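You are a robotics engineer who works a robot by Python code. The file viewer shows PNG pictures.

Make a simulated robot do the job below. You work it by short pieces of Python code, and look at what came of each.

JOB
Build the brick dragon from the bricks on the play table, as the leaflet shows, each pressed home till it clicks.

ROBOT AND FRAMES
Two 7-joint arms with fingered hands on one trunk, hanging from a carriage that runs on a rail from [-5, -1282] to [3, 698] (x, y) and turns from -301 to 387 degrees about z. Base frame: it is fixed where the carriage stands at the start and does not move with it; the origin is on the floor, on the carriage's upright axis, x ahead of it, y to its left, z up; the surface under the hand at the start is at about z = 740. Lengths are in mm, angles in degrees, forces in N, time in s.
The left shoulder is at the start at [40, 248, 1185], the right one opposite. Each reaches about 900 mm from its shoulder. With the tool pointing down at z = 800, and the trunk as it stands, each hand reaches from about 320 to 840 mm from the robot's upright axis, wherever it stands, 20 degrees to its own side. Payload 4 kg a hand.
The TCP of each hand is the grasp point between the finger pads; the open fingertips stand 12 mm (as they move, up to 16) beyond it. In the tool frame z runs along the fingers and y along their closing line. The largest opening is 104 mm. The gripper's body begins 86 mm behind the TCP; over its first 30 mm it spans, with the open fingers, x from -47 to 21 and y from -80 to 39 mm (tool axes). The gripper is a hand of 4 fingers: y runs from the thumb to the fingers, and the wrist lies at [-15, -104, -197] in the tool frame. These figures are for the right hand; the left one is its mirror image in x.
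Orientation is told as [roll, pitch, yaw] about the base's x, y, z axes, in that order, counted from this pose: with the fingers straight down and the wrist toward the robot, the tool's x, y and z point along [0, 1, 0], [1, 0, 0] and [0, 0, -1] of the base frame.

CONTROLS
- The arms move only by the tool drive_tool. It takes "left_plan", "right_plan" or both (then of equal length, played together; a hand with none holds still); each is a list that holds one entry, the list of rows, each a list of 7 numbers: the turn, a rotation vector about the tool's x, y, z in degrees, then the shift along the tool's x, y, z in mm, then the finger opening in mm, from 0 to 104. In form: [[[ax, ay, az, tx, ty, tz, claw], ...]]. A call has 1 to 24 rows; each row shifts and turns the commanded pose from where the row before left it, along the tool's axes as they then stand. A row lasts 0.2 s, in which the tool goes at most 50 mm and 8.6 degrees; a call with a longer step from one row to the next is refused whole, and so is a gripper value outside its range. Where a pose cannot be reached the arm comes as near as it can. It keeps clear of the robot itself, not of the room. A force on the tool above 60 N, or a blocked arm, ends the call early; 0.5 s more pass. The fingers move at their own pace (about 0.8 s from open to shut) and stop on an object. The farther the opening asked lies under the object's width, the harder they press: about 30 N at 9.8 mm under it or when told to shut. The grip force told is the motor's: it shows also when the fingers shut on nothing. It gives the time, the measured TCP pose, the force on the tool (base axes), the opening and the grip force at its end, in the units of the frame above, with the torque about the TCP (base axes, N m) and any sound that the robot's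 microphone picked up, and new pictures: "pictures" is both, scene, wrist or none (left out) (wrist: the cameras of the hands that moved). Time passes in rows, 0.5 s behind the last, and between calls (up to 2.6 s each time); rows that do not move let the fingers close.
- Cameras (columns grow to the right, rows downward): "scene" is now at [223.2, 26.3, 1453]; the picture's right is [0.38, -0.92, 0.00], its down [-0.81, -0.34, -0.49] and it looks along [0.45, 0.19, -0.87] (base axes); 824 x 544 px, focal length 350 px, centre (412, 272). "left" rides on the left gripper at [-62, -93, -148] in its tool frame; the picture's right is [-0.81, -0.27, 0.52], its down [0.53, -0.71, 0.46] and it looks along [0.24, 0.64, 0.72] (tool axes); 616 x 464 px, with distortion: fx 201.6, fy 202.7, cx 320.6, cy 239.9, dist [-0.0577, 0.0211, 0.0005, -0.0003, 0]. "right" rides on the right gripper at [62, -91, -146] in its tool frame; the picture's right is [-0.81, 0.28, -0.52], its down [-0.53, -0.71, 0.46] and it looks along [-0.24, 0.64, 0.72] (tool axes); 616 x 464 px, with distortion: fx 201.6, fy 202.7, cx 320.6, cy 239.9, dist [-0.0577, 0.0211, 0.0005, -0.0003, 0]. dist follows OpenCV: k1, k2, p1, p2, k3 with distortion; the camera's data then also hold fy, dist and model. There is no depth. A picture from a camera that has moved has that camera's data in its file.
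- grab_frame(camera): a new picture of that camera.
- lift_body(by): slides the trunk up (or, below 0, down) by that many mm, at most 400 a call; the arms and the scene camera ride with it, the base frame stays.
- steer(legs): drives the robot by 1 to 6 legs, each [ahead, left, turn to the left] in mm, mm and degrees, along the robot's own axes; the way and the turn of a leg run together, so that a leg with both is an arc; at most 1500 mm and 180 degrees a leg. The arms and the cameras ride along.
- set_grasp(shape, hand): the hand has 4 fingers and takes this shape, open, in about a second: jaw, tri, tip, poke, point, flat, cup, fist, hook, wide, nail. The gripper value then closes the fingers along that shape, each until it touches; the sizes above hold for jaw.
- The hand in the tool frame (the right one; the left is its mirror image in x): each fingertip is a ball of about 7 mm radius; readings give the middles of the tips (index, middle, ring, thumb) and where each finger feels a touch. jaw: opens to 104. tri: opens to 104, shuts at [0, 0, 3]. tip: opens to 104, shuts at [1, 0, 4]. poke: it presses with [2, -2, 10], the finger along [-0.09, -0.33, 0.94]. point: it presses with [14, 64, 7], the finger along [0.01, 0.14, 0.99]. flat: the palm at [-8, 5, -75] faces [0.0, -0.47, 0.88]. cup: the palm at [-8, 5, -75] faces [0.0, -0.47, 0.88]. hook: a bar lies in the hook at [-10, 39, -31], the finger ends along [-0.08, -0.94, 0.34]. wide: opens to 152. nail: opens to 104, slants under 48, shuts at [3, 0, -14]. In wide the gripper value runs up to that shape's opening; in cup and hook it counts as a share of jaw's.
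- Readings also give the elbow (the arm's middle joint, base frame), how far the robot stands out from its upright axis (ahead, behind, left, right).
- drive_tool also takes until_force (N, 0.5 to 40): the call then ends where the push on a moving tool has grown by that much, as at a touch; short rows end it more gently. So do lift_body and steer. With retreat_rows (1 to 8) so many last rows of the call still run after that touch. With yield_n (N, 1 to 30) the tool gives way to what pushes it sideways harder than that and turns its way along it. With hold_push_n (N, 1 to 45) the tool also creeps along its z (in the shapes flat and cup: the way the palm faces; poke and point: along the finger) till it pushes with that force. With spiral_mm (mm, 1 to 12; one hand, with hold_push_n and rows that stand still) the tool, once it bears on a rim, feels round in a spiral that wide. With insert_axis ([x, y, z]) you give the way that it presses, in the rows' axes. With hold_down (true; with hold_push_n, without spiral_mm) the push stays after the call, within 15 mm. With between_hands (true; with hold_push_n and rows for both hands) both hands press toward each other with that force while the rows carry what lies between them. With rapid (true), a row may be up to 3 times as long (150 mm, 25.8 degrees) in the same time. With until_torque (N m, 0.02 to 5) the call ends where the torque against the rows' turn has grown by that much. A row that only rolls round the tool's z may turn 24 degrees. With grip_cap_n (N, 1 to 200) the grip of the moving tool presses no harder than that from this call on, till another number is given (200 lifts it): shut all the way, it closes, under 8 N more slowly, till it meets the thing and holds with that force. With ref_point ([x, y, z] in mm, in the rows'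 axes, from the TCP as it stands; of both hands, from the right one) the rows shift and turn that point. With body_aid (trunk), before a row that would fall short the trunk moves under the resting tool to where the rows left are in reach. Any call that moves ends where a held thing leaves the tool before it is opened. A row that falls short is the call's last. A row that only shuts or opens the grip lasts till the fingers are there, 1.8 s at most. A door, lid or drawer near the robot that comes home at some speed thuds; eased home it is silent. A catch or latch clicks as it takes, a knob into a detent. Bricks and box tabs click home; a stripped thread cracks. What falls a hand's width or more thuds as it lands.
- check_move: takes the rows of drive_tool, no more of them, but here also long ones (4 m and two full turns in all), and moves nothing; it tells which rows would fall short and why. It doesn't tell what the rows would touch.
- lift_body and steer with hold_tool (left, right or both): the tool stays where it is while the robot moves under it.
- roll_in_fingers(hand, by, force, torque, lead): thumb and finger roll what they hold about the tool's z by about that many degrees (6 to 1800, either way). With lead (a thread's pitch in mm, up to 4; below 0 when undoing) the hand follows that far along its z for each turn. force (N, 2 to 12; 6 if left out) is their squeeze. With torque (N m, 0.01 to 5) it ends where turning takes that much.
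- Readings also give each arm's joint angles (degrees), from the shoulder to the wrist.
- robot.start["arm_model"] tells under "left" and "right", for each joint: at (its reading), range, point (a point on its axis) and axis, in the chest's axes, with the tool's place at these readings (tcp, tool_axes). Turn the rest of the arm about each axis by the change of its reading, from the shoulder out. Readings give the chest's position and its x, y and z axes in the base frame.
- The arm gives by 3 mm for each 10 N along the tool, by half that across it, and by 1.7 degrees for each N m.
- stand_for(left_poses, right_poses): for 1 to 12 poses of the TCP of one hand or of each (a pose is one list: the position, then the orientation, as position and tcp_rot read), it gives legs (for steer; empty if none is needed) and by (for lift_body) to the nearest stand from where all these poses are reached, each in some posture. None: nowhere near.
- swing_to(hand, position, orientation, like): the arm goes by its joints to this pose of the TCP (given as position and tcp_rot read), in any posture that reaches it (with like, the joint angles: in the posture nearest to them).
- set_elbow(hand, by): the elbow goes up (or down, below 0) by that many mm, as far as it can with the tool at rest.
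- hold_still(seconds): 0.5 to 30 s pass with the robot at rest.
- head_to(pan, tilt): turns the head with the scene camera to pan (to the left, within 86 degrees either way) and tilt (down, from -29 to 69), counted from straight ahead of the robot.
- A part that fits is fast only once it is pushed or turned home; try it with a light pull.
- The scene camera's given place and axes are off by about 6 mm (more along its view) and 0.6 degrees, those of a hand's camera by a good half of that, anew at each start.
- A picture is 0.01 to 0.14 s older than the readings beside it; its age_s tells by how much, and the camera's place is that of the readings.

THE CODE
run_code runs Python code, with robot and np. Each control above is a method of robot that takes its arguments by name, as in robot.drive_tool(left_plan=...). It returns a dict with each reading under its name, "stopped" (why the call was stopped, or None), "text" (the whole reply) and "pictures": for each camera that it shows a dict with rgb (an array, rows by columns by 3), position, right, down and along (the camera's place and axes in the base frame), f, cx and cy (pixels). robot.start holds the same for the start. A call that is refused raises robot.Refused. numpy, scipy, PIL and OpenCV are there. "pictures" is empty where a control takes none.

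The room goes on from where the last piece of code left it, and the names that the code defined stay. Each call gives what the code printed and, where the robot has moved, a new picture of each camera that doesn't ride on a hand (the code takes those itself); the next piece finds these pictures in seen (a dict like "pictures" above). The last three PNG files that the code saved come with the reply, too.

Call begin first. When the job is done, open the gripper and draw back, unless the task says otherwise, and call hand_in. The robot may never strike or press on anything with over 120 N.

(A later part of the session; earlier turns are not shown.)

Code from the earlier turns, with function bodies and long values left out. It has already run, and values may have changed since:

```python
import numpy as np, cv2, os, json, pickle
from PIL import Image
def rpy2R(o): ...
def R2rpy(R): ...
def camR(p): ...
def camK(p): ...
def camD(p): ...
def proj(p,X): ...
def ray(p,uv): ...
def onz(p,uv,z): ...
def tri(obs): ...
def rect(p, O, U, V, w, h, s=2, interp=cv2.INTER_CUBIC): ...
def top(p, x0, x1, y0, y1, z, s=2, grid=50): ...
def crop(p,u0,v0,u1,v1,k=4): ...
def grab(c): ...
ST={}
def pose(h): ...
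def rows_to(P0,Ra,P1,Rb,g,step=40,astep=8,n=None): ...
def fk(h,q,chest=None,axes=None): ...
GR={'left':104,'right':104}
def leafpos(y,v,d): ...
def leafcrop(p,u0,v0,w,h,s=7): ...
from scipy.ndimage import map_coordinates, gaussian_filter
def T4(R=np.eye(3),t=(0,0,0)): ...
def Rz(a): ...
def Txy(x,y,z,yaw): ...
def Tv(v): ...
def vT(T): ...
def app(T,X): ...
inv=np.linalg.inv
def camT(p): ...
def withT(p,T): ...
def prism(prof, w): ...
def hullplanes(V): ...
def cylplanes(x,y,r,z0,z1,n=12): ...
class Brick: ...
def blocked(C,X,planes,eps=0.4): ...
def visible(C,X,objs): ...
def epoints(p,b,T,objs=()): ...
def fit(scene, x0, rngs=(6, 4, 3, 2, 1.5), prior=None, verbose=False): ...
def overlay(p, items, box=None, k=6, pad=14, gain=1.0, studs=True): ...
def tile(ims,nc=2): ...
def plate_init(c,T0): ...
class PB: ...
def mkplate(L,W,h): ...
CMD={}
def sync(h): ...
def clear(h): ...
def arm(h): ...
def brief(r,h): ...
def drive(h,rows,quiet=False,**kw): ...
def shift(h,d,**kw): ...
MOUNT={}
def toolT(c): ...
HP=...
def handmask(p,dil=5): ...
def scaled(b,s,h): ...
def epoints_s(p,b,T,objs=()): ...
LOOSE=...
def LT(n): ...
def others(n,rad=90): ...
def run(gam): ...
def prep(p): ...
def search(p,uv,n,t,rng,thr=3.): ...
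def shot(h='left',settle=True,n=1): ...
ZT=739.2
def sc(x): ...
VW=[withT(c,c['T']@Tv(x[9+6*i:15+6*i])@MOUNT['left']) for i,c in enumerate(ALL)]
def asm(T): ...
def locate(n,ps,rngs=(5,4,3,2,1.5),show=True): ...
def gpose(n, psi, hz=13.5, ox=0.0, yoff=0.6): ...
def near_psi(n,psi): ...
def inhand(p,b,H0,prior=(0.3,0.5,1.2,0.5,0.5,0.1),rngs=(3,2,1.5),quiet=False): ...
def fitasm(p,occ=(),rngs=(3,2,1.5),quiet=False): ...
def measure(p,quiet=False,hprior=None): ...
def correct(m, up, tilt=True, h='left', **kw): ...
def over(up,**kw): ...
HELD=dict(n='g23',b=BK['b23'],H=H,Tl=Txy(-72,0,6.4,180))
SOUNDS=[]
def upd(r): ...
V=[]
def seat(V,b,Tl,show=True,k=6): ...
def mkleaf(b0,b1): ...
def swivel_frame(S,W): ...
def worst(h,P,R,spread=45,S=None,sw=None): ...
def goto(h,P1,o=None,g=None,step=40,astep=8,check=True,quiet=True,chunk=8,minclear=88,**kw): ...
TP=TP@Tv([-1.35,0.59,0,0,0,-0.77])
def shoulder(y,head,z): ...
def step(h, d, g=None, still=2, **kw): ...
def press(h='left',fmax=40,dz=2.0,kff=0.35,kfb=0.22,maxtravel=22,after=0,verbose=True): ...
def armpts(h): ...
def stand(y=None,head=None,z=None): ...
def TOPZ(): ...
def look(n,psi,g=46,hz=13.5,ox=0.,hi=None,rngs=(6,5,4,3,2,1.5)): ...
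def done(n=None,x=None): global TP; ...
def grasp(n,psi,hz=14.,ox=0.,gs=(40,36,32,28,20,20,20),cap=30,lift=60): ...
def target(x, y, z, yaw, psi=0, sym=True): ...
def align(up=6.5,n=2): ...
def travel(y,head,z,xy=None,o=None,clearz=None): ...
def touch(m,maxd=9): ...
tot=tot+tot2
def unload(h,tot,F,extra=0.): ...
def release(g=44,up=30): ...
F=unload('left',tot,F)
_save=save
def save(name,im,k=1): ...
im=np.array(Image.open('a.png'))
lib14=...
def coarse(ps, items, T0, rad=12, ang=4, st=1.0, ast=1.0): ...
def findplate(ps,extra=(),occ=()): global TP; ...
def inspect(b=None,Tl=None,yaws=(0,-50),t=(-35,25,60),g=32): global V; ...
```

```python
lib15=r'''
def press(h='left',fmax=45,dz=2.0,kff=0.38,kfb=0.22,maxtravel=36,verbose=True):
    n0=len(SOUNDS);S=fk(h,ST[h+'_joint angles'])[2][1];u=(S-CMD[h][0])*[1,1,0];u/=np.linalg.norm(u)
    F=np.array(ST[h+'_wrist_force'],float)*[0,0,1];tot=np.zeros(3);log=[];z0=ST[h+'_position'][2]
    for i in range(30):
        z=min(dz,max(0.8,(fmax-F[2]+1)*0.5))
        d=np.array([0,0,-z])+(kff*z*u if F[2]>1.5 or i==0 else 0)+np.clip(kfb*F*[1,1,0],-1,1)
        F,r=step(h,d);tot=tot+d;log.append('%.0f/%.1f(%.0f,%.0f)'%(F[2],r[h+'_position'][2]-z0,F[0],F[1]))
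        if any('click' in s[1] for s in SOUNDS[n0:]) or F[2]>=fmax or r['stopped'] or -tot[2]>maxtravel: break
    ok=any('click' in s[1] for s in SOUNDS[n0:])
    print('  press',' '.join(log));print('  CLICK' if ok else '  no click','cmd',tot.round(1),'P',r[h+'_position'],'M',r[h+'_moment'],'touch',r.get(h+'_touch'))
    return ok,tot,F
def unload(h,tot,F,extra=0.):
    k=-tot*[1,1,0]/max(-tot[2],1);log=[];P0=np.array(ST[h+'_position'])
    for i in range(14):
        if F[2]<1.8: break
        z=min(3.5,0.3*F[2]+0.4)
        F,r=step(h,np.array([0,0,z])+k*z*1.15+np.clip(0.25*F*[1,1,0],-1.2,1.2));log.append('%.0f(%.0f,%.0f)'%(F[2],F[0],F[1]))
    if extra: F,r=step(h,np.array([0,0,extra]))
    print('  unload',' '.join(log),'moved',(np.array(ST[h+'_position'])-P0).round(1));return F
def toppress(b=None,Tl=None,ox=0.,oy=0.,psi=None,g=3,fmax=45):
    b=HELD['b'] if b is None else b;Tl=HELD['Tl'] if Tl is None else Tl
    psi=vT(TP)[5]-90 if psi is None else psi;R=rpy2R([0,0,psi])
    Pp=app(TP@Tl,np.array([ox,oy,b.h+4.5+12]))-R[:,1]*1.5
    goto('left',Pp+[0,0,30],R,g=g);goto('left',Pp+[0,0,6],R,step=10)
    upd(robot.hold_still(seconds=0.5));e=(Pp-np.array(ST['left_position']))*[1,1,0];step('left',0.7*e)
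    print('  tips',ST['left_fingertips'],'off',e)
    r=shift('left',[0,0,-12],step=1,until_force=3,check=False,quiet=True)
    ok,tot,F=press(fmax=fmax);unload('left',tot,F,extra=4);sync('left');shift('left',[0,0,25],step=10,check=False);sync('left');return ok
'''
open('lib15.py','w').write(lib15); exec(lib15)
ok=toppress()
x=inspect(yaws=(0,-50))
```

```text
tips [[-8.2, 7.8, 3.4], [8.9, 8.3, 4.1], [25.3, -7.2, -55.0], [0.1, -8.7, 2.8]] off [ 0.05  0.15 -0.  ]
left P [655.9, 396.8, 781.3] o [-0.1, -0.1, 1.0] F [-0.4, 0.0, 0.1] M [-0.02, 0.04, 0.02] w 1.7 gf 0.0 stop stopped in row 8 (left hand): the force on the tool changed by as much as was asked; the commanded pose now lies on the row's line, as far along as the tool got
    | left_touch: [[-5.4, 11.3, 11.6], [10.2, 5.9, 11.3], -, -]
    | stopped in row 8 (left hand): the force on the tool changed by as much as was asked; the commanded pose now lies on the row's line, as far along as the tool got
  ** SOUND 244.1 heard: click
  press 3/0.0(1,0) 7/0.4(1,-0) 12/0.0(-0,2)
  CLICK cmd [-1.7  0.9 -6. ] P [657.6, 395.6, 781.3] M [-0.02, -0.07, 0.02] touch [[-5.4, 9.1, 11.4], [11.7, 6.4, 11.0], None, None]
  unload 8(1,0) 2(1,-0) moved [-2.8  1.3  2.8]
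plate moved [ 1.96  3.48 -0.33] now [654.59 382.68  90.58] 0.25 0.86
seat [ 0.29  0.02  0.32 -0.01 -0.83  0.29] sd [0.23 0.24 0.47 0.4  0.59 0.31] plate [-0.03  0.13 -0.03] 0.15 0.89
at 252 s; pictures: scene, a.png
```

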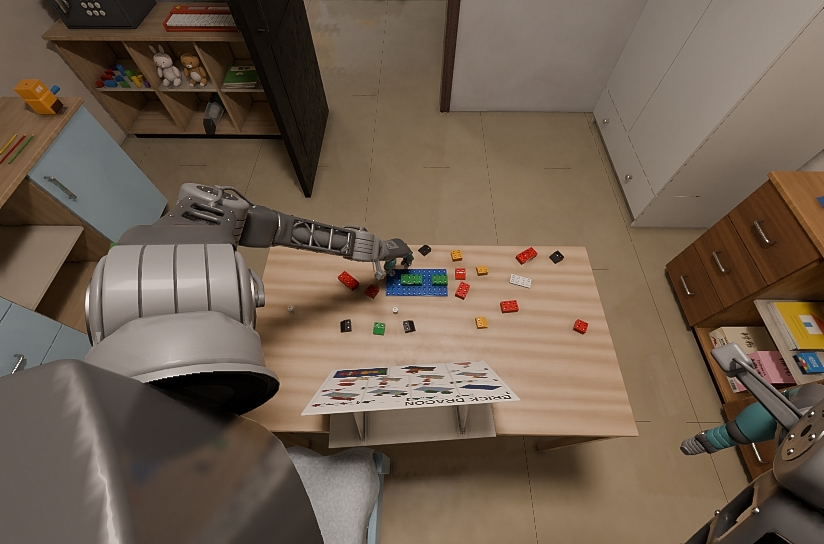

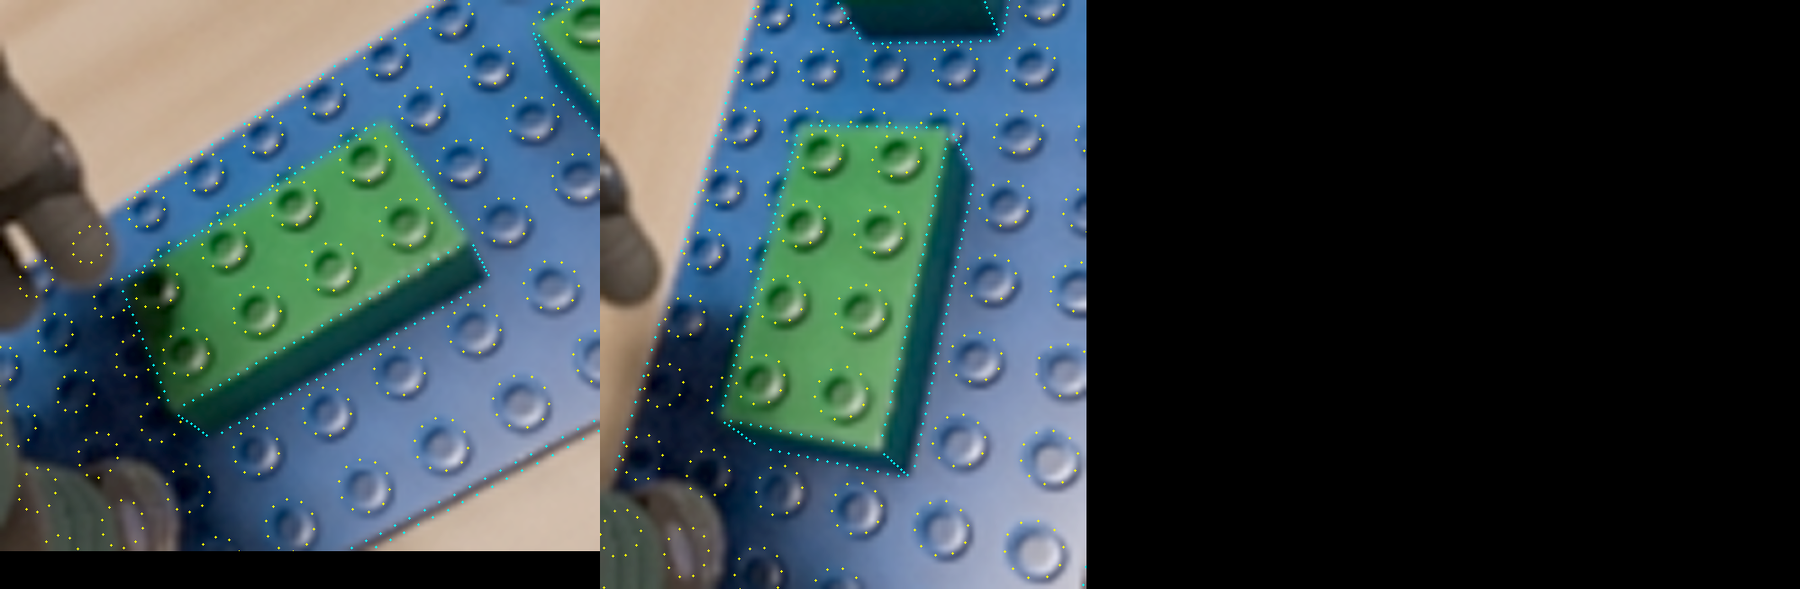

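```python
done(x=x)
SH=4.4
def unload(h,tot,F,extra=0.,bias=2.6):
    S=fk(h,ST[h+'_joint angles'])[2][1];u=(S-CMD[h][0])*[1,1,0];u/=np.linalg.norm(u)
    k=-tot*[1,1,0]/max(-tot[2],1);log=[];P0=np.array(ST[h+'_position'])
    for i in range(14):
        if F[2]<1.8: break
        z=min(3.5,0.3*F[2]+0.4)
        F,r=step(h,np.array([0,0,z])+k*z+np.clip(0.22*F*[1,1,0],-1.2,1.2)-(u*bias/2 if i<2 else 0));log.append('%.0f(%.0f,%.0f)'%(F[2],F[0],F[1]))
    if extra: F,r=step(h,np.array([0,0,extra]))
    print('  unload',' '.join(log),'moved',(np.array(ST[h+'_position'])-P0).round(1));return F
BK={'b22':Brick('box',2,2),'b23':Brick('box',3,2),'b24':Brick('box',4,2),'arch':Brick('arch',4,2),'slope':Brick('slope',2,2),'p24':Brick('box',4,2,h=6.4),'round':Brick('round',1,1,)}
goto('left',[600,440,860],[0,0,0])
r=upd(robot.set_grasp(shape='tip',hand='left')); GR['left']=104; print(r['left_fingertips'])
r=drive('left',[[0,0,0,0,0,0,32]]*3); print(r['left_fingertips'])
T32=shot()
stand(540,-70,1520)
ims=look('kc',14,hz=15,ox=-4); print(ST['left_fingertips'])
save('a',tile(ims)); save('b',np.hstack([crop(T32,230,170,400,360,5),crop(shot(),230,170,400,360,5)]))
```

```text
placed 2 plate [654.47 382.64  90.54]
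[[-0.7, 58.5, 3.3], [9.6, -2.8, -46.0], [25.3, -7.2, -55.0], [0.5, -59.5, 1.9]]
left P [600.5, 439.3, 861.3] o [-0.1, 0.3, 0.1] F [-0.3, 0.9, -0.8] M [0.0, 0.01, 0.03] w 32.1 gf 0.1 stop None
    | left_mean force: [0.04, 0.08, -0.05]
    | right_mean force: [-0.06, 0.03, -0.03]
[[0.0, 23.2, 4.5], [9.0, -3.6, -46.7], [25.3, -7.2, -55.0], [-0.2, -24.1, 2.7]]
stand [3.0, 538.8, -69.8] 1519.5 leaflet 278
  q [-23.9, 12.5, -1.5, 85.7, -29.6, -64.9, 104.4] elbow [ 281.  704. 1217.] leaflet 133 span 538
locate kc [504.4 403.2 -74.9] moved [-0.3 -0.3  0.8] {'n': 104, 'med': 0.09, 'inl': 0.97, 'sd': array([0.14, 0.11, 0.6 ])}
[[0.2, 29.9, 3.8], [9.0, -3.6, -46.7], [25.3, -7.2, -55.0], [-0.5, -30.8, 3.1]]
at 262 s; pictures: scene, a.png, b.png
```

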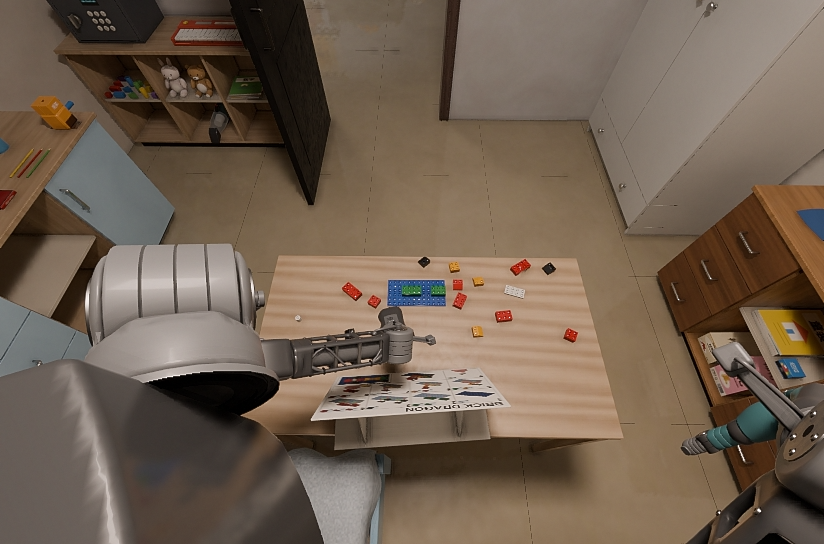

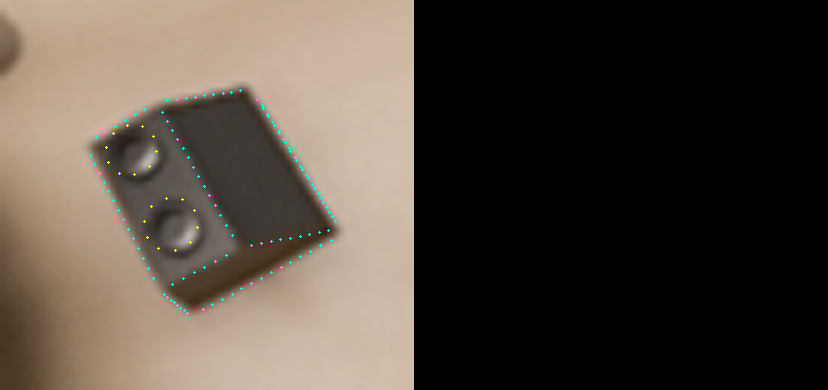

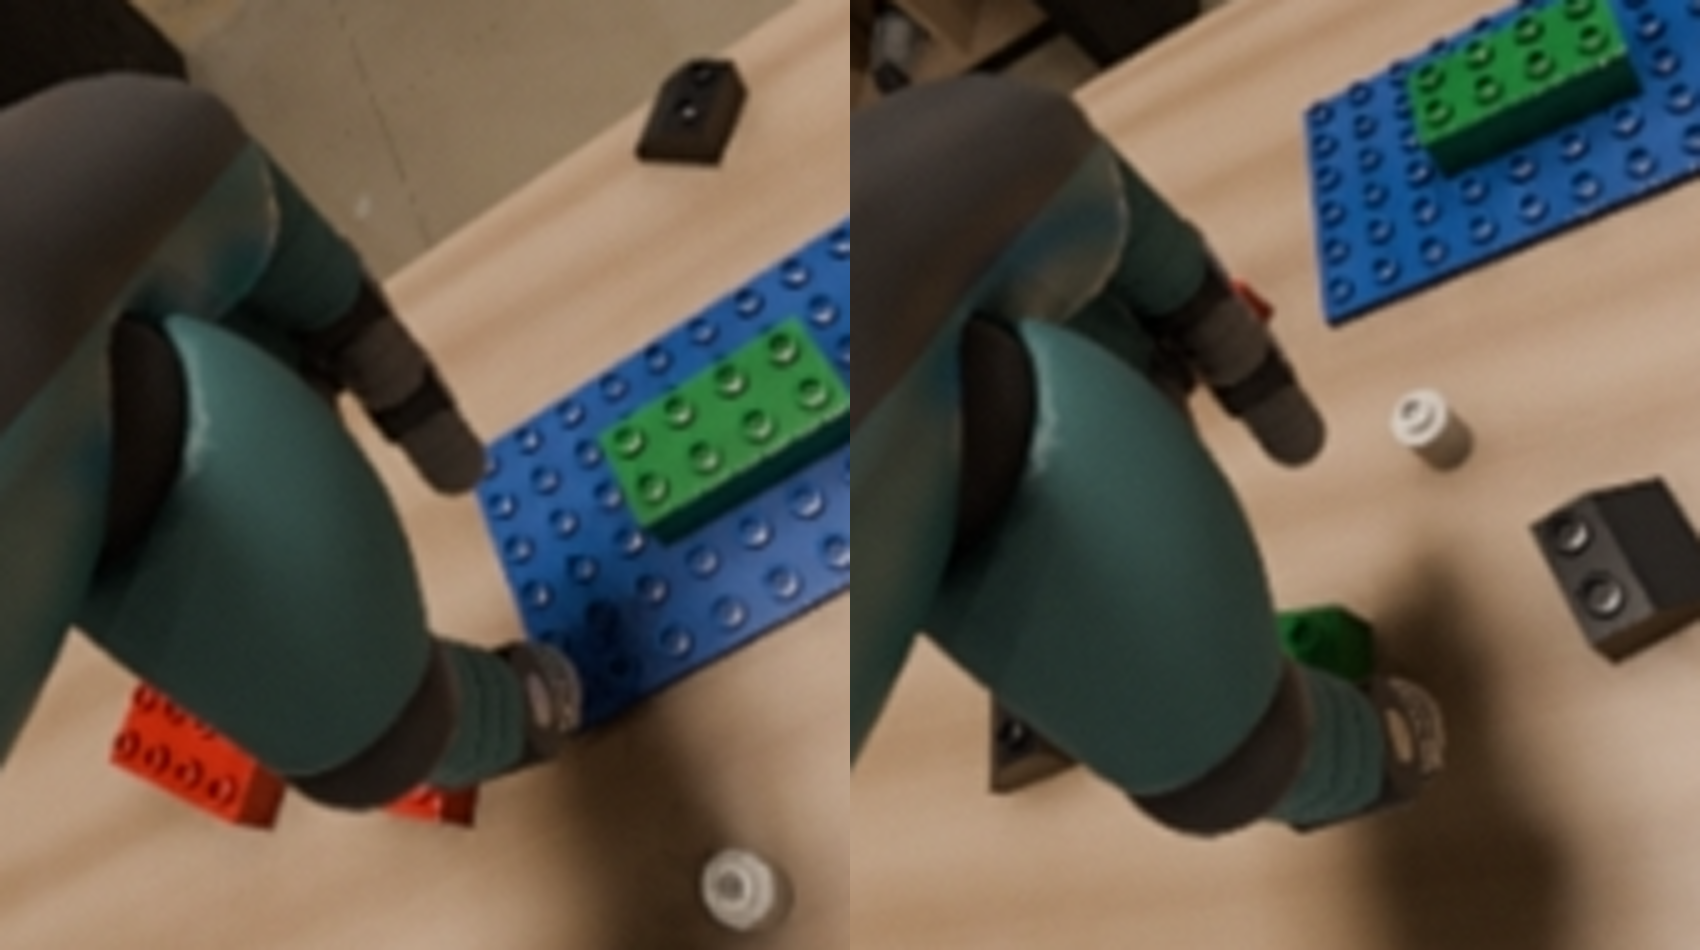

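```python
src=open('lib5.py').read(); i=src.index('class Brick'); j=src.index('def blocked')
exec(src[i:j].replace('gap=0.1):','gap=0.1,lip=3.4):').replace('(a,3.4)','(a,lip)'))
for lip in (2,3.4,4.5,5.5,6.4):
    b=Brick('slope',2,2,lip=lip); out=[]
    for n in ('rs','ya','gs'):
        o=others(n); vs=[c for c in VW if len(epoints(c,b,LT(n),o)[0])>25 and np.linalg.norm(c['position']-LT(n)[:3,3])<330]
        x,info=fit(lambda x:[(c,b,Txy(x[0],x[1],ZT,x[2]),o) for c in vs],LOOSE[n][1:],rngs=(2,1.5)); out.append((info['med'],info['inl']))
    print(lip,out)
HPT=np.vstack([HP[:10],np.array([(130,75),(200,85),(250,140),(300,185),(355,250),(400,320),(440,390),(487,460),(480,490),(440,495),(390,440),(345,400),(385,480),(415,560),(430,635),(520,645),(560,648),(582,690),(575,735),(520,760),(440,785),(360,808),(300,780),(70,630)])/5+[230,170],HP[-8:]])
def handmask(p,dil=5):
    tri_=ST['left_shape']=='tri'
    m=np.zeros((464,616),np.uint8); cv2.fillPoly(m,[(HP if tri_ else HPT).round().astype(np.int32)],1)
    q=withT(p,MOUNT['left']); t=p['tips']
    for i,root in([(0,(305,225)),(1,(295,245)),(3,(305,318))] if tri_ else [(0,(298,232)),(3,(305,318))]):
        uv=proj(q,t[i]); cv2.line(m,tuple(int(v) for v in uv.round()),root,1,17 if i<3 else 22)
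    return cv2.dilate(m,np.ones((dil,dil),np.uint8))>0
```

```text
Traceback (most recent call last):
  File "code49", line 8, in <module>
    x,info=fit(lambda x:[(c,b,Txy(x[0],x[1],ZT,x[2]),o) for c in vs],LOOSE[n][1:],rngs=(2,1.5)); out.append((info['med'],info['inl']))
           ~~~^^^^^^^^^^^^^^^^^^^^^^^^^^^^^^^^^^^^^^^^^^^^^^^^^^^^^^^^^^^^^^^^^^^^^^^^^^^^^^^^^
ValueError: need at least one array to concatenate
at 262 s; pictures: none, as the robot has not moved
```

```python
grasp('kc',14,hz=15,ox=-4)
```

```text
locate kc [504.8 402.9 -74.3] moved [ 0.4 -0.3  0.6] {'n': 79, 'med': 0.34, 'inl': 0.82, 'sd': array([0.17, 0.16, 0.8 ])}
locate kc [504.3 402.7 -73.3] moved [-0.4 -0.2  0.9] {'n': 60, 'med': 0.42, 'inl': 0.68, 'sd': array([0.22, 0.17, 0.93])}
  before closing [-6.05  0.59 17.89]
left P [502.8, 408.7, 756.4] o [0.0, 0.2, 15.8] F [-0.5, 0.1, 0.7] M [-0.01, 0.03, 0.01] w 27.7 gf 23.4 stop None
    | left_mean force: [0.14, 0.05, 0.09]
    | left_touch: [[-3.2, 17.3, 4.0], -, -, [-0.7, -15.4, 1.4]]
    | right_mean force: [-0.1, 0.21, 0.06]
locate kc [504.6 402.7 -74.9] moved [ 0.3  0.  -1.5] {'n': 47, 'med': 0.41, 'inl': 0.7, 'sd': array([0.3 , 0.19, 1.01])}
  in hand [-6.21  0.8  17.95]
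left P [500.4, 410.0, 819.5] o [0.0, 0.2, 15.8] F [-0.6, -0.2, 0.2] M [-0.04, 0.01, 0.01] w 26.8 gf 20.2 stop None
    | left_touch: [[-0.1, 16.8, 2.8], -, -, [-0.5, -15.8, 1.9]]
in hand change [-1.32  0.26  0.07 -0.1   0.62  1.7 ] 44 0.39 0.75
at 271 s; pictures: scene, a.png
```

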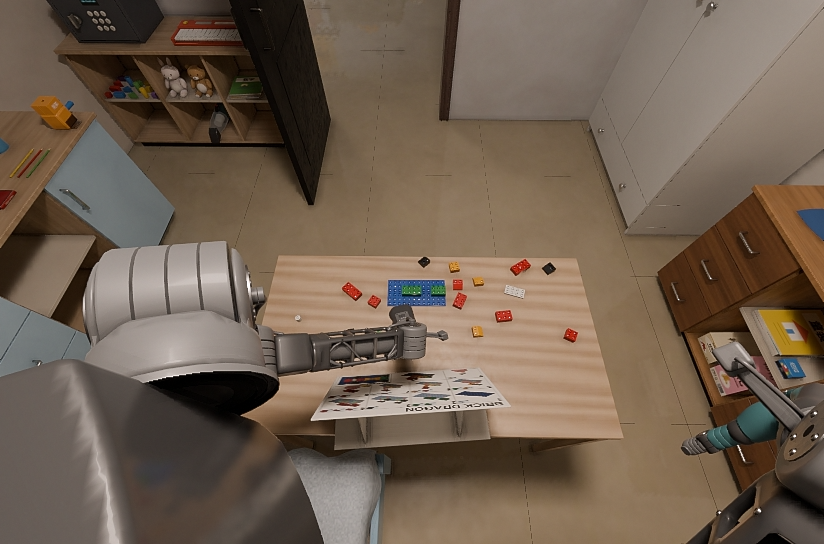

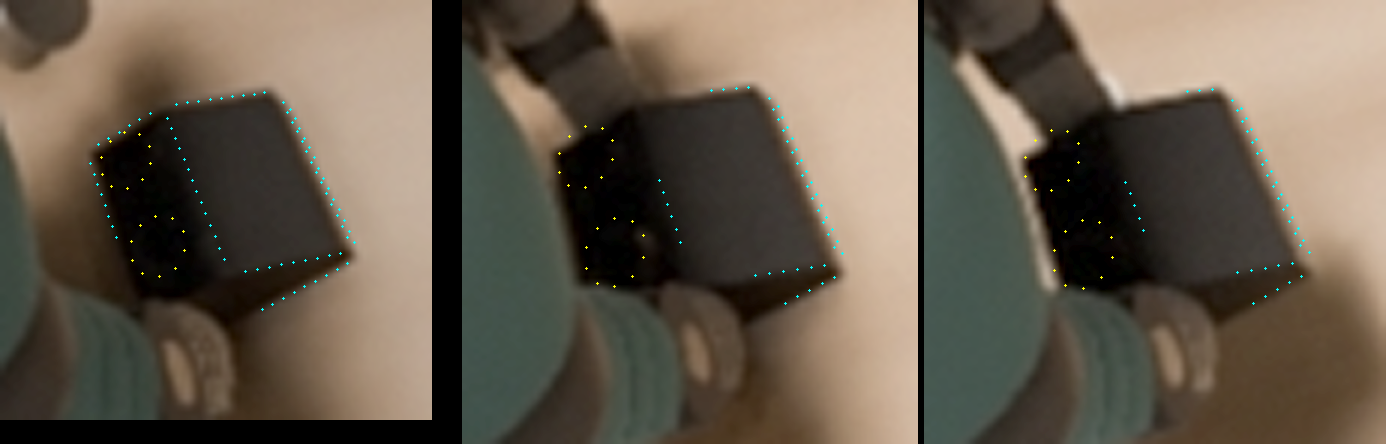

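```python
HPT=np.vstack([HP[:10],np.array([(130,75),(200,85),(250,140),(300,185),(355,250),(400,320),(440,390),(487,460),(480,490),(440,495),(390,440),(345,400),(385,480),(415,560),(430,635),(520,645),(560,648),(582,690),(575,735),(520,760),(440,785),(360,808),(300,780),(70,630)])/5+[230,170],HP[-8:]])
def handmask(p,dil=5):
    tri_=ST['left_shape']=='tri'
    m=np.zeros((464,616),np.uint8); cv2.fillPoly(m,[(HP if tri_ else HPT).round().astype(np.int32)],1)
    q=withT(p,MOUNT['left']); t=p['tips']
    for i,root in([(0,(305,225)),(1,(295,245)),(3,(305,318))] if tri_ else [(0,(298,232)),(3,(305,318))]):
        uv=proj(q,t[i]); cv2.line(m,tuple(int(v) for v in uv.round()),root,1,17 if i<3 else 22)
    return cv2.dilate(m,np.ones((dil,dil),np.uint8))>0
for lip in (2,3.4,4.5,5.5,6.4):
    b=Brick('slope',2,2,lip=lip); out=[]
    for n in ('rs','ya'):
        o=others(n); vs=[c for c in VW if len(epoints(c,b,LT(n),o)[0])>25 and np.linalg.norm(c['position']-LT(n)[:3,3])<380]
        x,info=fit(lambda x:[(c,b,Txy(x[0],x[1],ZT,x[2]),o) for c in vs],LOOSE[n][1:],rngs=(2,1.5)); out.append((len(vs),info['med'],info['inl']))
    print(lip,out)
b=BK['slope']
ims=[overlay(VW[i],[(b,LT(n),[])],k=12,pad=5) for i,n in [(5,'rs'),(5,'ya'),(15,'rs'),(14,'gs')]]
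save('a',tile(ims))
```

```text
2 [(10, 0.23, 0.79), (3, 0.17, 0.71)]
3.4 [(10, 0.22, 0.82), (3, 0.22, 0.68)]
4.5 [(10, 0.19, 0.86), (3, 0.26, 0.78)]
5.5 [(10, 0.17, 0.84), (3, 0.19, 0.92)]
6.4 [(10, 0.16, 0.86), (3, 0.09, 0.96)]
at 271 s; pictures: a.png
```

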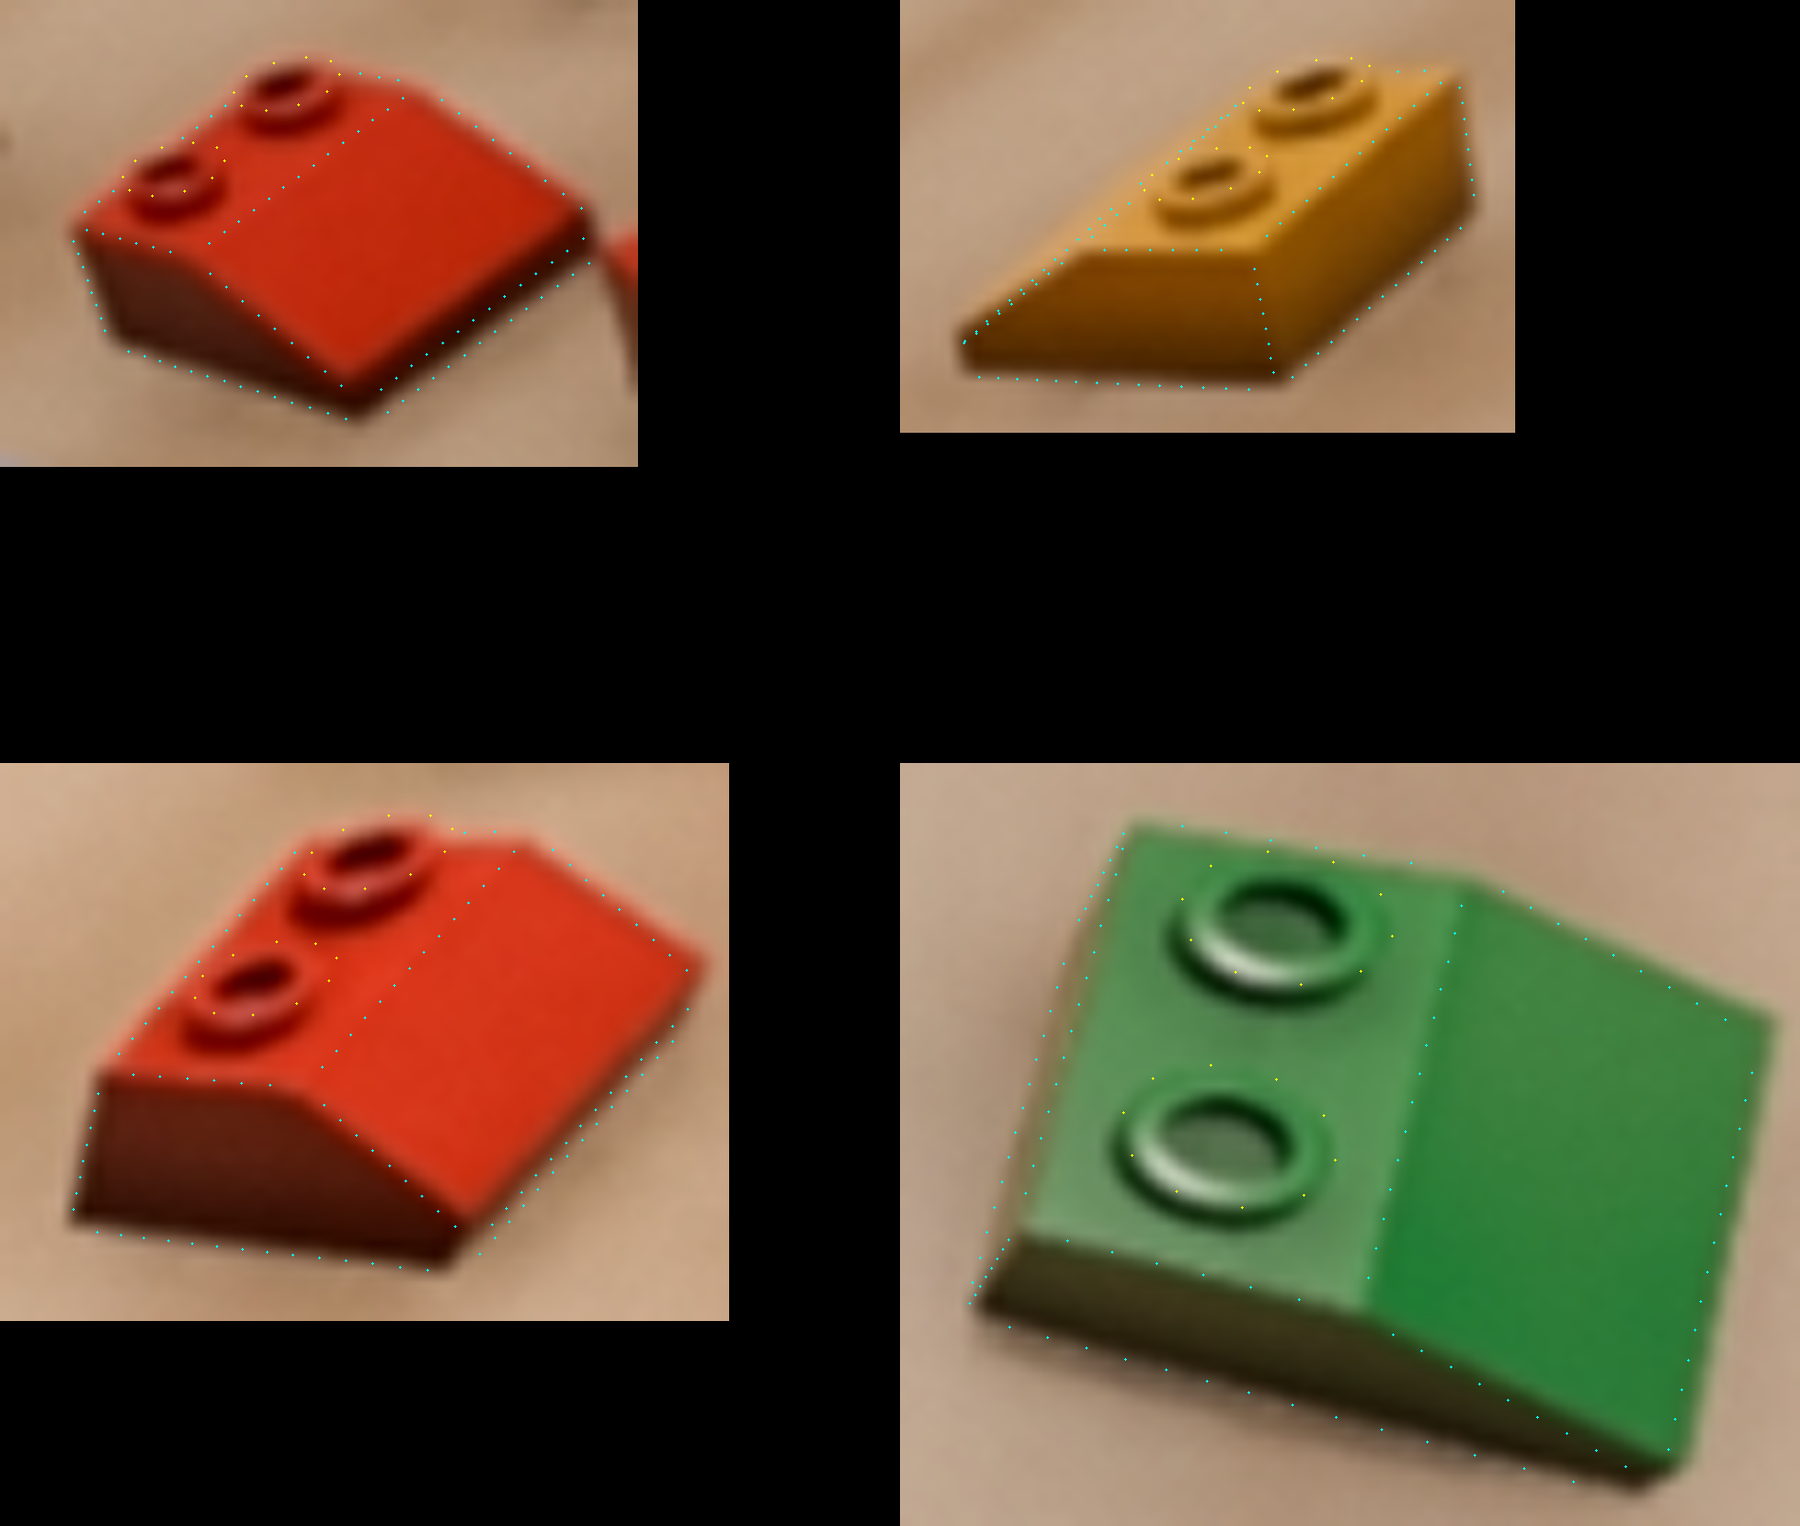

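```python
lib16=r'''
from scipy.special import ndtr
SH=3.6
_search1=search if '_search1' not in globals() else _search1
def search(p,uv,n,t,rng,thr=3.):
    d,w=_search1(p,uv,n,t,rng,thr)
    if rng>3 or len(uv)<2: return d,w
    D=uv[None]-uv[:,None];dn=(D*n[:,None]).sum(2);dt=abs((D*t[:,None]).sum(2));par=abs(t@t.T)>0.985
    ok=par&(dt<2.0)&(abs(dn)>0.35)&(abs(dn)<3.2)
    idx=np.where(ok.any(1))[0]
    if len(idx)==0: return d,w
    j=np.where(ok,dt,99).argmin(1)[idx];s=dn[idx,j]
    xs=np.arange(-rng-6,rng+6.01,0.5);prof=0
    for k in(-1.5,-0.5,0.5,1.5):
        q=uv[idx,None]+xs[None,:,None]*n[idx,None]+k*t[idx,None]
        prof=prof+np.stack([map_coordinates(F,[q[...,1],q[...,0]],order=1,mode='nearest') for F in p['F']],-1)/4
    ds=np.arange(-rng,rng+.01,0.125);X=xs[None,None,:]-ds[None,:,None];S=s[:,None,None]
    lo=np.minimum(0,S);hi=np.maximum(0,S)
    W=ndtr((X-lo+2.3)/0.5)*ndtr((hi+2.3-X)/0.5)
    B=np.stack([1-ndtr((X-lo)/0.9),ndtr((X-lo)/0.9)-ndtr((X-hi)/0.9),ndtr((X-hi)/0.9)],-1)
    A=np.einsum('nds,ndsi,ndsj->ndij',W,B,B)+1e-9*np.eye(3);b=np.einsum('nds,ndsi,nsc->ndic',W,B,prof)
    c=np.linalg.solve(A,b);c=np.clip(c,0,np.maximum(prof.max(1)*1.15,1e-3)[:,None,None,:])
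    res=(W[...,None]*(np.einsum('ndsi,ndic->ndsc',B,c)-prof[:,None])**2).sum((2,3))
    mu=np.einsum('nds,nsc->ndc',W,prof)/W.sum(2)[...,None];tot=(W[...,None]*(prof[:,None]-mu[:,:,None])**2).sum((2,3))
    cost=np.log(res/(tot+1e-9)+0.006)-0.3*np.log(tot+1e-9)+0.35*(ds/rng)**2
    i=cost.argmin(1);d=d.copy();w=w.copy();d[idx]=ds[i];w[idx]*=0.7*np.where(abs(s)<0.8,1.3,1)
    return d,w
'''
open('lib16.py','w').write(lib16); exec(lib16)
BK={'b22':Brick('box',2,2),'b23':Brick('box',3,2),'b24':Brick('box',4,2),'arch':Brick('arch',4,2),'slope':Brick('slope',2,2,lip=6.4),'p24':Brick('box',4,2,h=6.4),'round':Brick('round',1,1)}
HELD['b']=BK['slope']
for v in V: print(fitasm(v)[0][:3,3])
goto('left',[580,400,850],[0,0,-20])
E=shot(); H=inhand(E,HELD['b'],HELD['H'],prior=(0.2,0.5,1.2,1,0.15,0.1)); print(H[:3,3],R2rpy(E['T'][:3,:3]),vT(E['T']@H)); HELD['H']=H
ims=[overlay(E,[(HELD['b'],E['T']@H,[])],gain=1.6,k=9)]
travel(540,-70,1440)
target(-80,32,6.4,90,psi=-90,sym=False); over(50); arm('left')
m=measure(shot()); save('a',tile(ims+[m['im']]))
```

```text
plate [ 0.17 -0.32 -0.01  0.07 -0.02  0.02] 449 0.11 0.89 [0.09 0.12 0.23 0.1  0.1  0.08]
[654.78 382.81 739.19]
plate [-0.15  0.24  0.29  0.06 -0.05 -0.05] 482 0.12 0.95 [0.12 0.09 0.21 0.1  0.1  0.06]
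[654.23 382.49 739.49]
in hand change [ 0.45 -1.54 -0.12  0.05  0.32  2.51] 18 0.77 0.39
[-5.36 -0.45 18.01] [ -0.25  -0.43 -20.16] [ 578.36  395.08  832.67    0.95   -0.17 -106.61]
stand [3.0, 538.8, -69.8] 1441.1 leaflet 222
hand at seat [ -0.85   0.14 -93.  ]
  q [53.2, 59.6, -120.2, 59.6, 34.4, 18.6, 51.4] elbow [ 549.  543. 1317.] leaflet 244 span 617
in hand change [-0.33  0.28 -0.1  -0.73  0.59 -2.83] 50 0.27 0.68
plate [-0.46 -1.07  0.13  0.08  0.01 -0.18] 273 0.15 0.85 [0.15 0.11 0.3  0.1  0.11 0.1 ]
brick from its seat (own axes) [-0.08 -0.61 48.62 -1.3   0.48 -2.67]
at 280 s; pictures: scene, a.png
```

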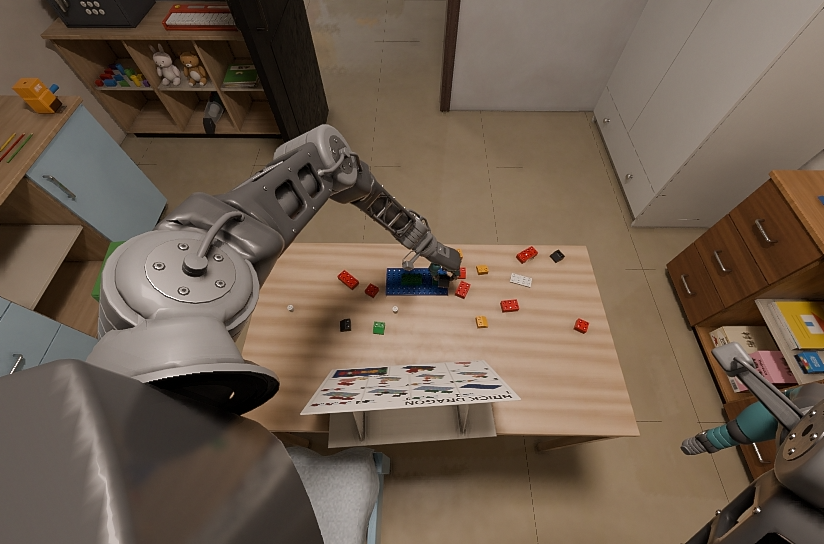

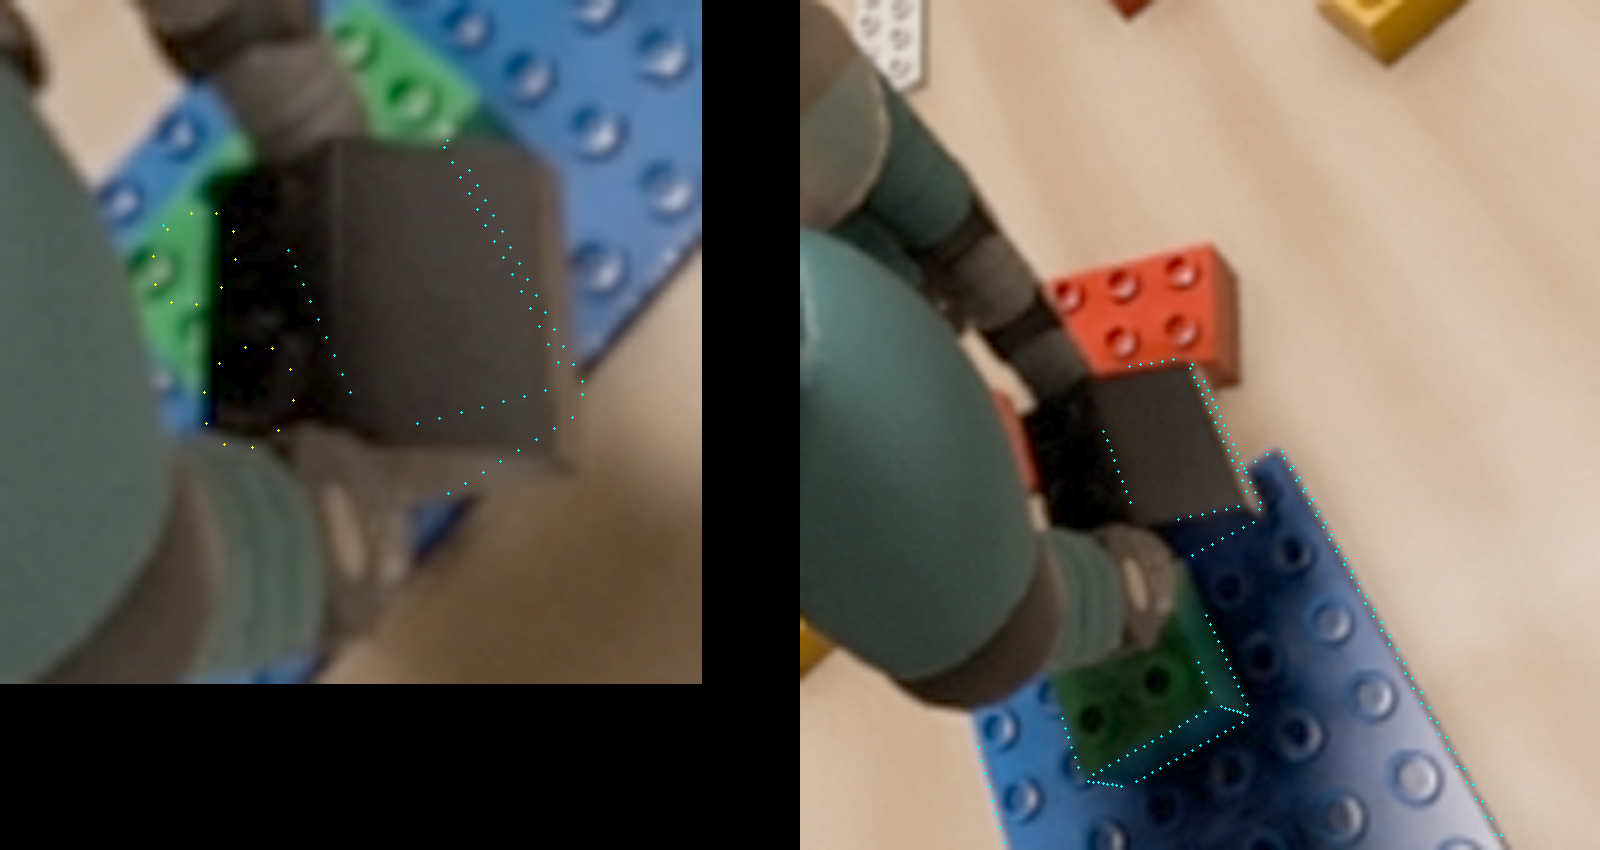

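```python
print(E['tips'],E['w']); ims=[]
for i in range(6):
    p=shot(); print(p['tips'][[0,3]].ravel(),p['w'],ST['left_gripper_force'],ST.get('left_touch')); ims.append(crop(p,300,235,390,335,5))
save('a',tile(ims,3))
```

```text
[[-10.7  19.    4.1]
 [  9.4  -3.2 -58.4]
 [ 24.5  -3.2 -66.2]
 [  2.4 -18.4   2. ]] 29.6
[ -0.4  19.4   3.8   0.6 -20.1   2. ] 26.3 19.6 [[-0.5, 17.3, 2.7], None, None, [1.1, -15.5, 1.6]]
[ -0.4  19.4   3.8   0.6 -20.1   2. ] 26.3 19.5 [[0.9, 17.5, 3.6], None, None, [1.5, -14.6, 2.1]]
[ -0.4  19.4   3.8   0.6 -20.1   2. ] 26.3 19.0 [[0.1, 17.1, 2.3], None, None, [0.7, -14.5, 2.7]]
[ -0.4  19.4   3.8   0.6 -20.1   2. ] 26.3 19.2 [[-0.4, 16.5, 2.7], None, None, [0.8, -15.2, 2.6]]
[ -0.4  19.4   3.8   0.6 -20.1   2. ] 26.3 19.2 [[0.1, 17.0, 2.8], None, None, [0.6, -15.4, 2.5]]
[ -0.4  19.4   3.8   0.6 -20.1   2. ] 26.3 19.5 [[0.1, 16.9, 3.2], None, None, [1.1, -15.5, 2.5]]
at 283 s; pictures: scene, a.png
```

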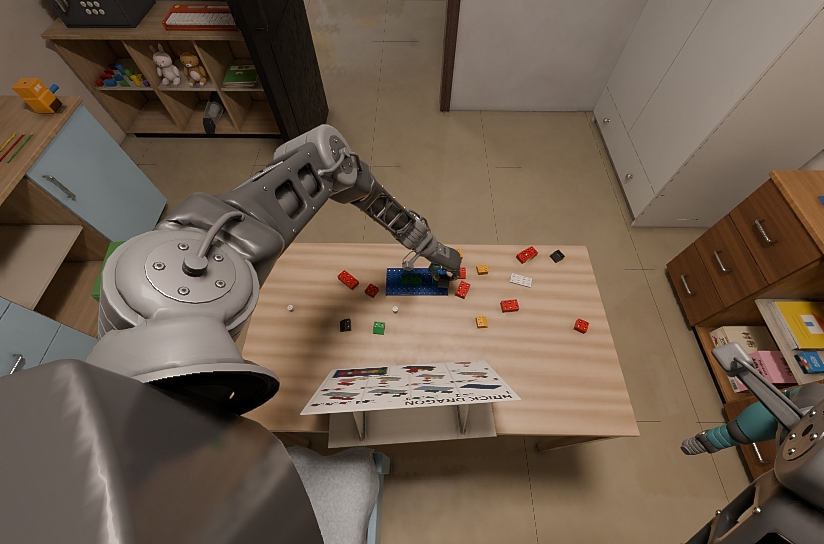

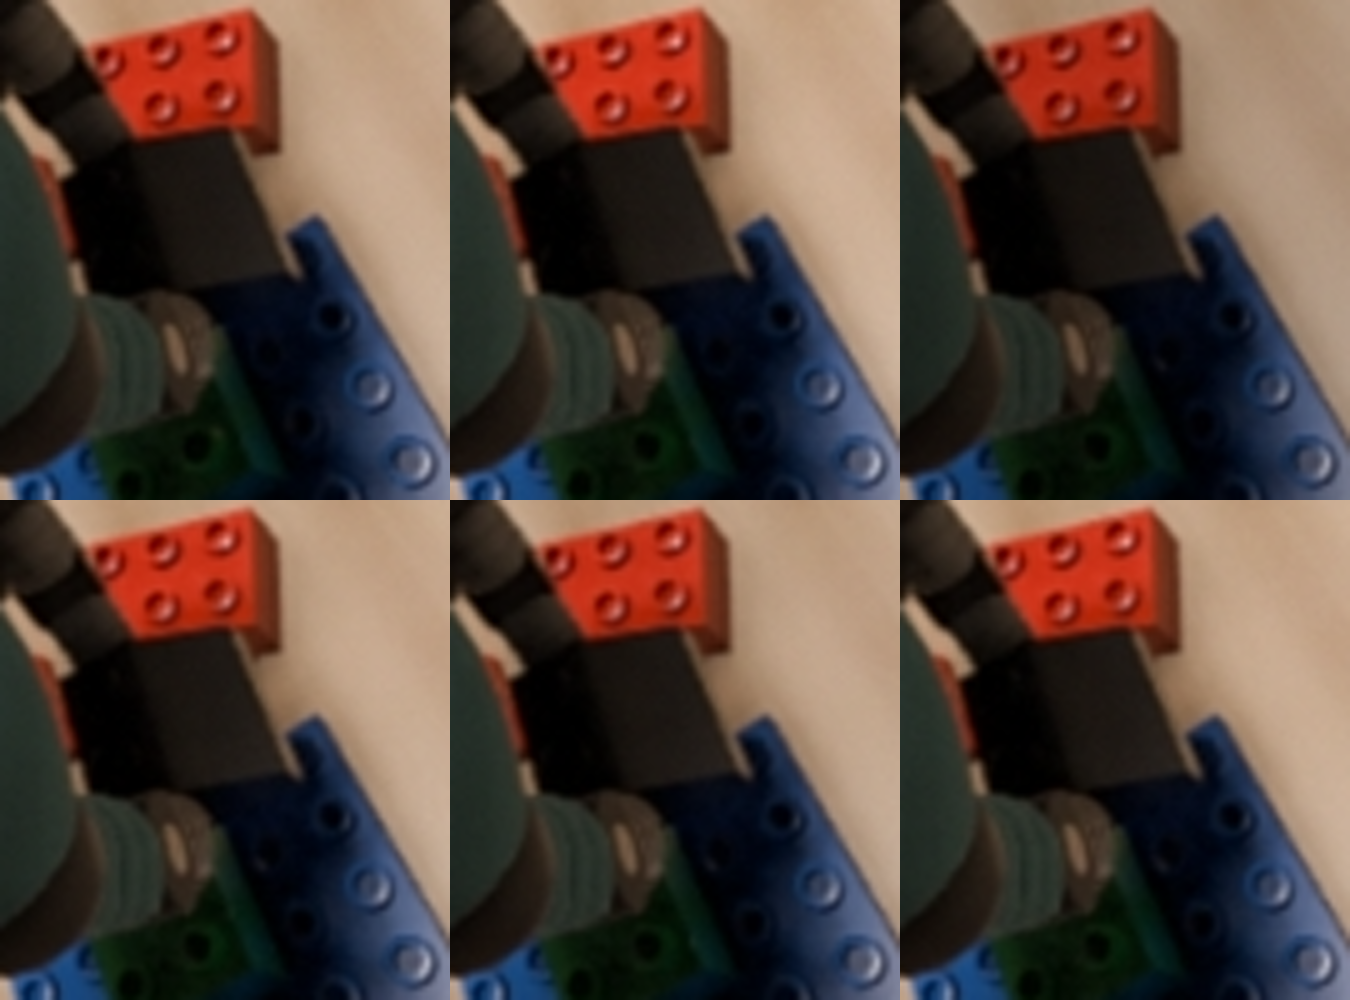

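```python
r=drive('left',[[0,0,0,0,0,0,20]]*3,grip_cap_n=14)
def measure(p,quiet=False,hprior=None,keep=True):
    b=HELD['b']
    hp=hprior if hprior is not None else ((0.3,0.5,1.5,1.5,1.5,0.1) if ST['left_shape']=='tri' else (0.2,0.5,1.5,1.2,0.4,0.05))
    H=inhand(p,b,HELD['H'],prior=hp,quiet=quiet)
    Tb=p['T']@H
    Tp,S=fitasm(p,[(b,Tb)],quiet=quiet)
    Tt=Tp@HELD['Tl'];e=vT(inv(Tt)@Tb)
    print('brick from its seat (own axes)',e,'tips x',p['tips'][[0,3],0])
    uv=proj(p,Tb[:3,3]);box=[uv[0]-55,uv[1]-65,uv[0]+65,uv[1]+60]
    im=overlay(p,[(b,Tb,[])]+[s[1:] for s in S],box=box,k=7,gain=1.5,studs=False)
    return dict(H=H,Tp=Tp,Tt=Tt,Tb=Tb,e=e,im=im,p=p)
def correct(m,up,off=(0,0),tilt=True,h='left',gain=1.0,**kw):
    e=m['e'].copy(); want=np.r_[off[0],off[1],up,0,0,0]
    if not tilt: want[3:5]=e[3:5]
    k=np.array([gain,gain,1,1,1,1]); Td=m['Tt']@Tv(e+(want-e)*k)
    D=inv(m['p']['T'])@Td@inv(m['H']);P,R=CMD[h];Tn=T4(R,P)@D
    return goto(h,Tn[:3,3],Tn[:3,:3],**kw)
E=shot(); HELD['H']=inhand(E,HELD['b'],HELD['H'],prior=(0.2,0.5,1.2,1,0.3,0.05),rngs=(4,3,2,1.5)); print(vT(inv(Txy(0,0,0,0))@HELD['H'])[:3])
m=measure(E); correct(m,28,off=(2.5,0),step=10); m=measure(shot()); ims=[m['im']]
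save('a',tile(ims))
```

```text
left P [630.1, 302.3, 812.6] o [-1.1, 0.6, -93.0] F [0.7, 0.2, 0.1] M [-0.02, -0.01, 0.01] w 27.3 gf 14.4 stop None
    | left_mean force: [0.09, 0.32, -0.12]
    | left_touch: [[0.4, 17.2, 4.0], -, -, [0.2, -15.1, 2.5]]
    | right_mean force: [-0.26, -0.04, -0.19]
in hand change [-0.05 -0.03 -0.1  -0.12  1.77 -1.36] 50 0.28 0.64
[-5.31 -0.48 18.11]
in hand change [-0.02  0.03 -0.06 -0.08  0.76  0.16] 52 0.27 0.71
plate [-0.47 -1.06  0.09  0.07  0.01 -0.17] 265 0.14 0.86 [0.16 0.12 0.31 0.11 0.11 0.1 ]
brick from its seat (own axes) [ 0.27 -0.89 48.55 -0.7   2.42 -1.05] tips x [-0.2 -0.4]
in hand change [ 0.48 -0.09 -0.09 -0.08  0.81 -0.1 ] 56 0.32 0.62
plate [-0.9  -0.6   0.14  0.04  0.01 -0.23] 254 0.16 0.89 [0.16 0.11 0.28 0.11 0.11 0.1 ]
brick from its seat (own axes) [ 2.43 -0.93 29.34  0.11  0.02 -0.23] tips x [-0.2 -0.4]
at 286 s; pictures: scene, a.png
```

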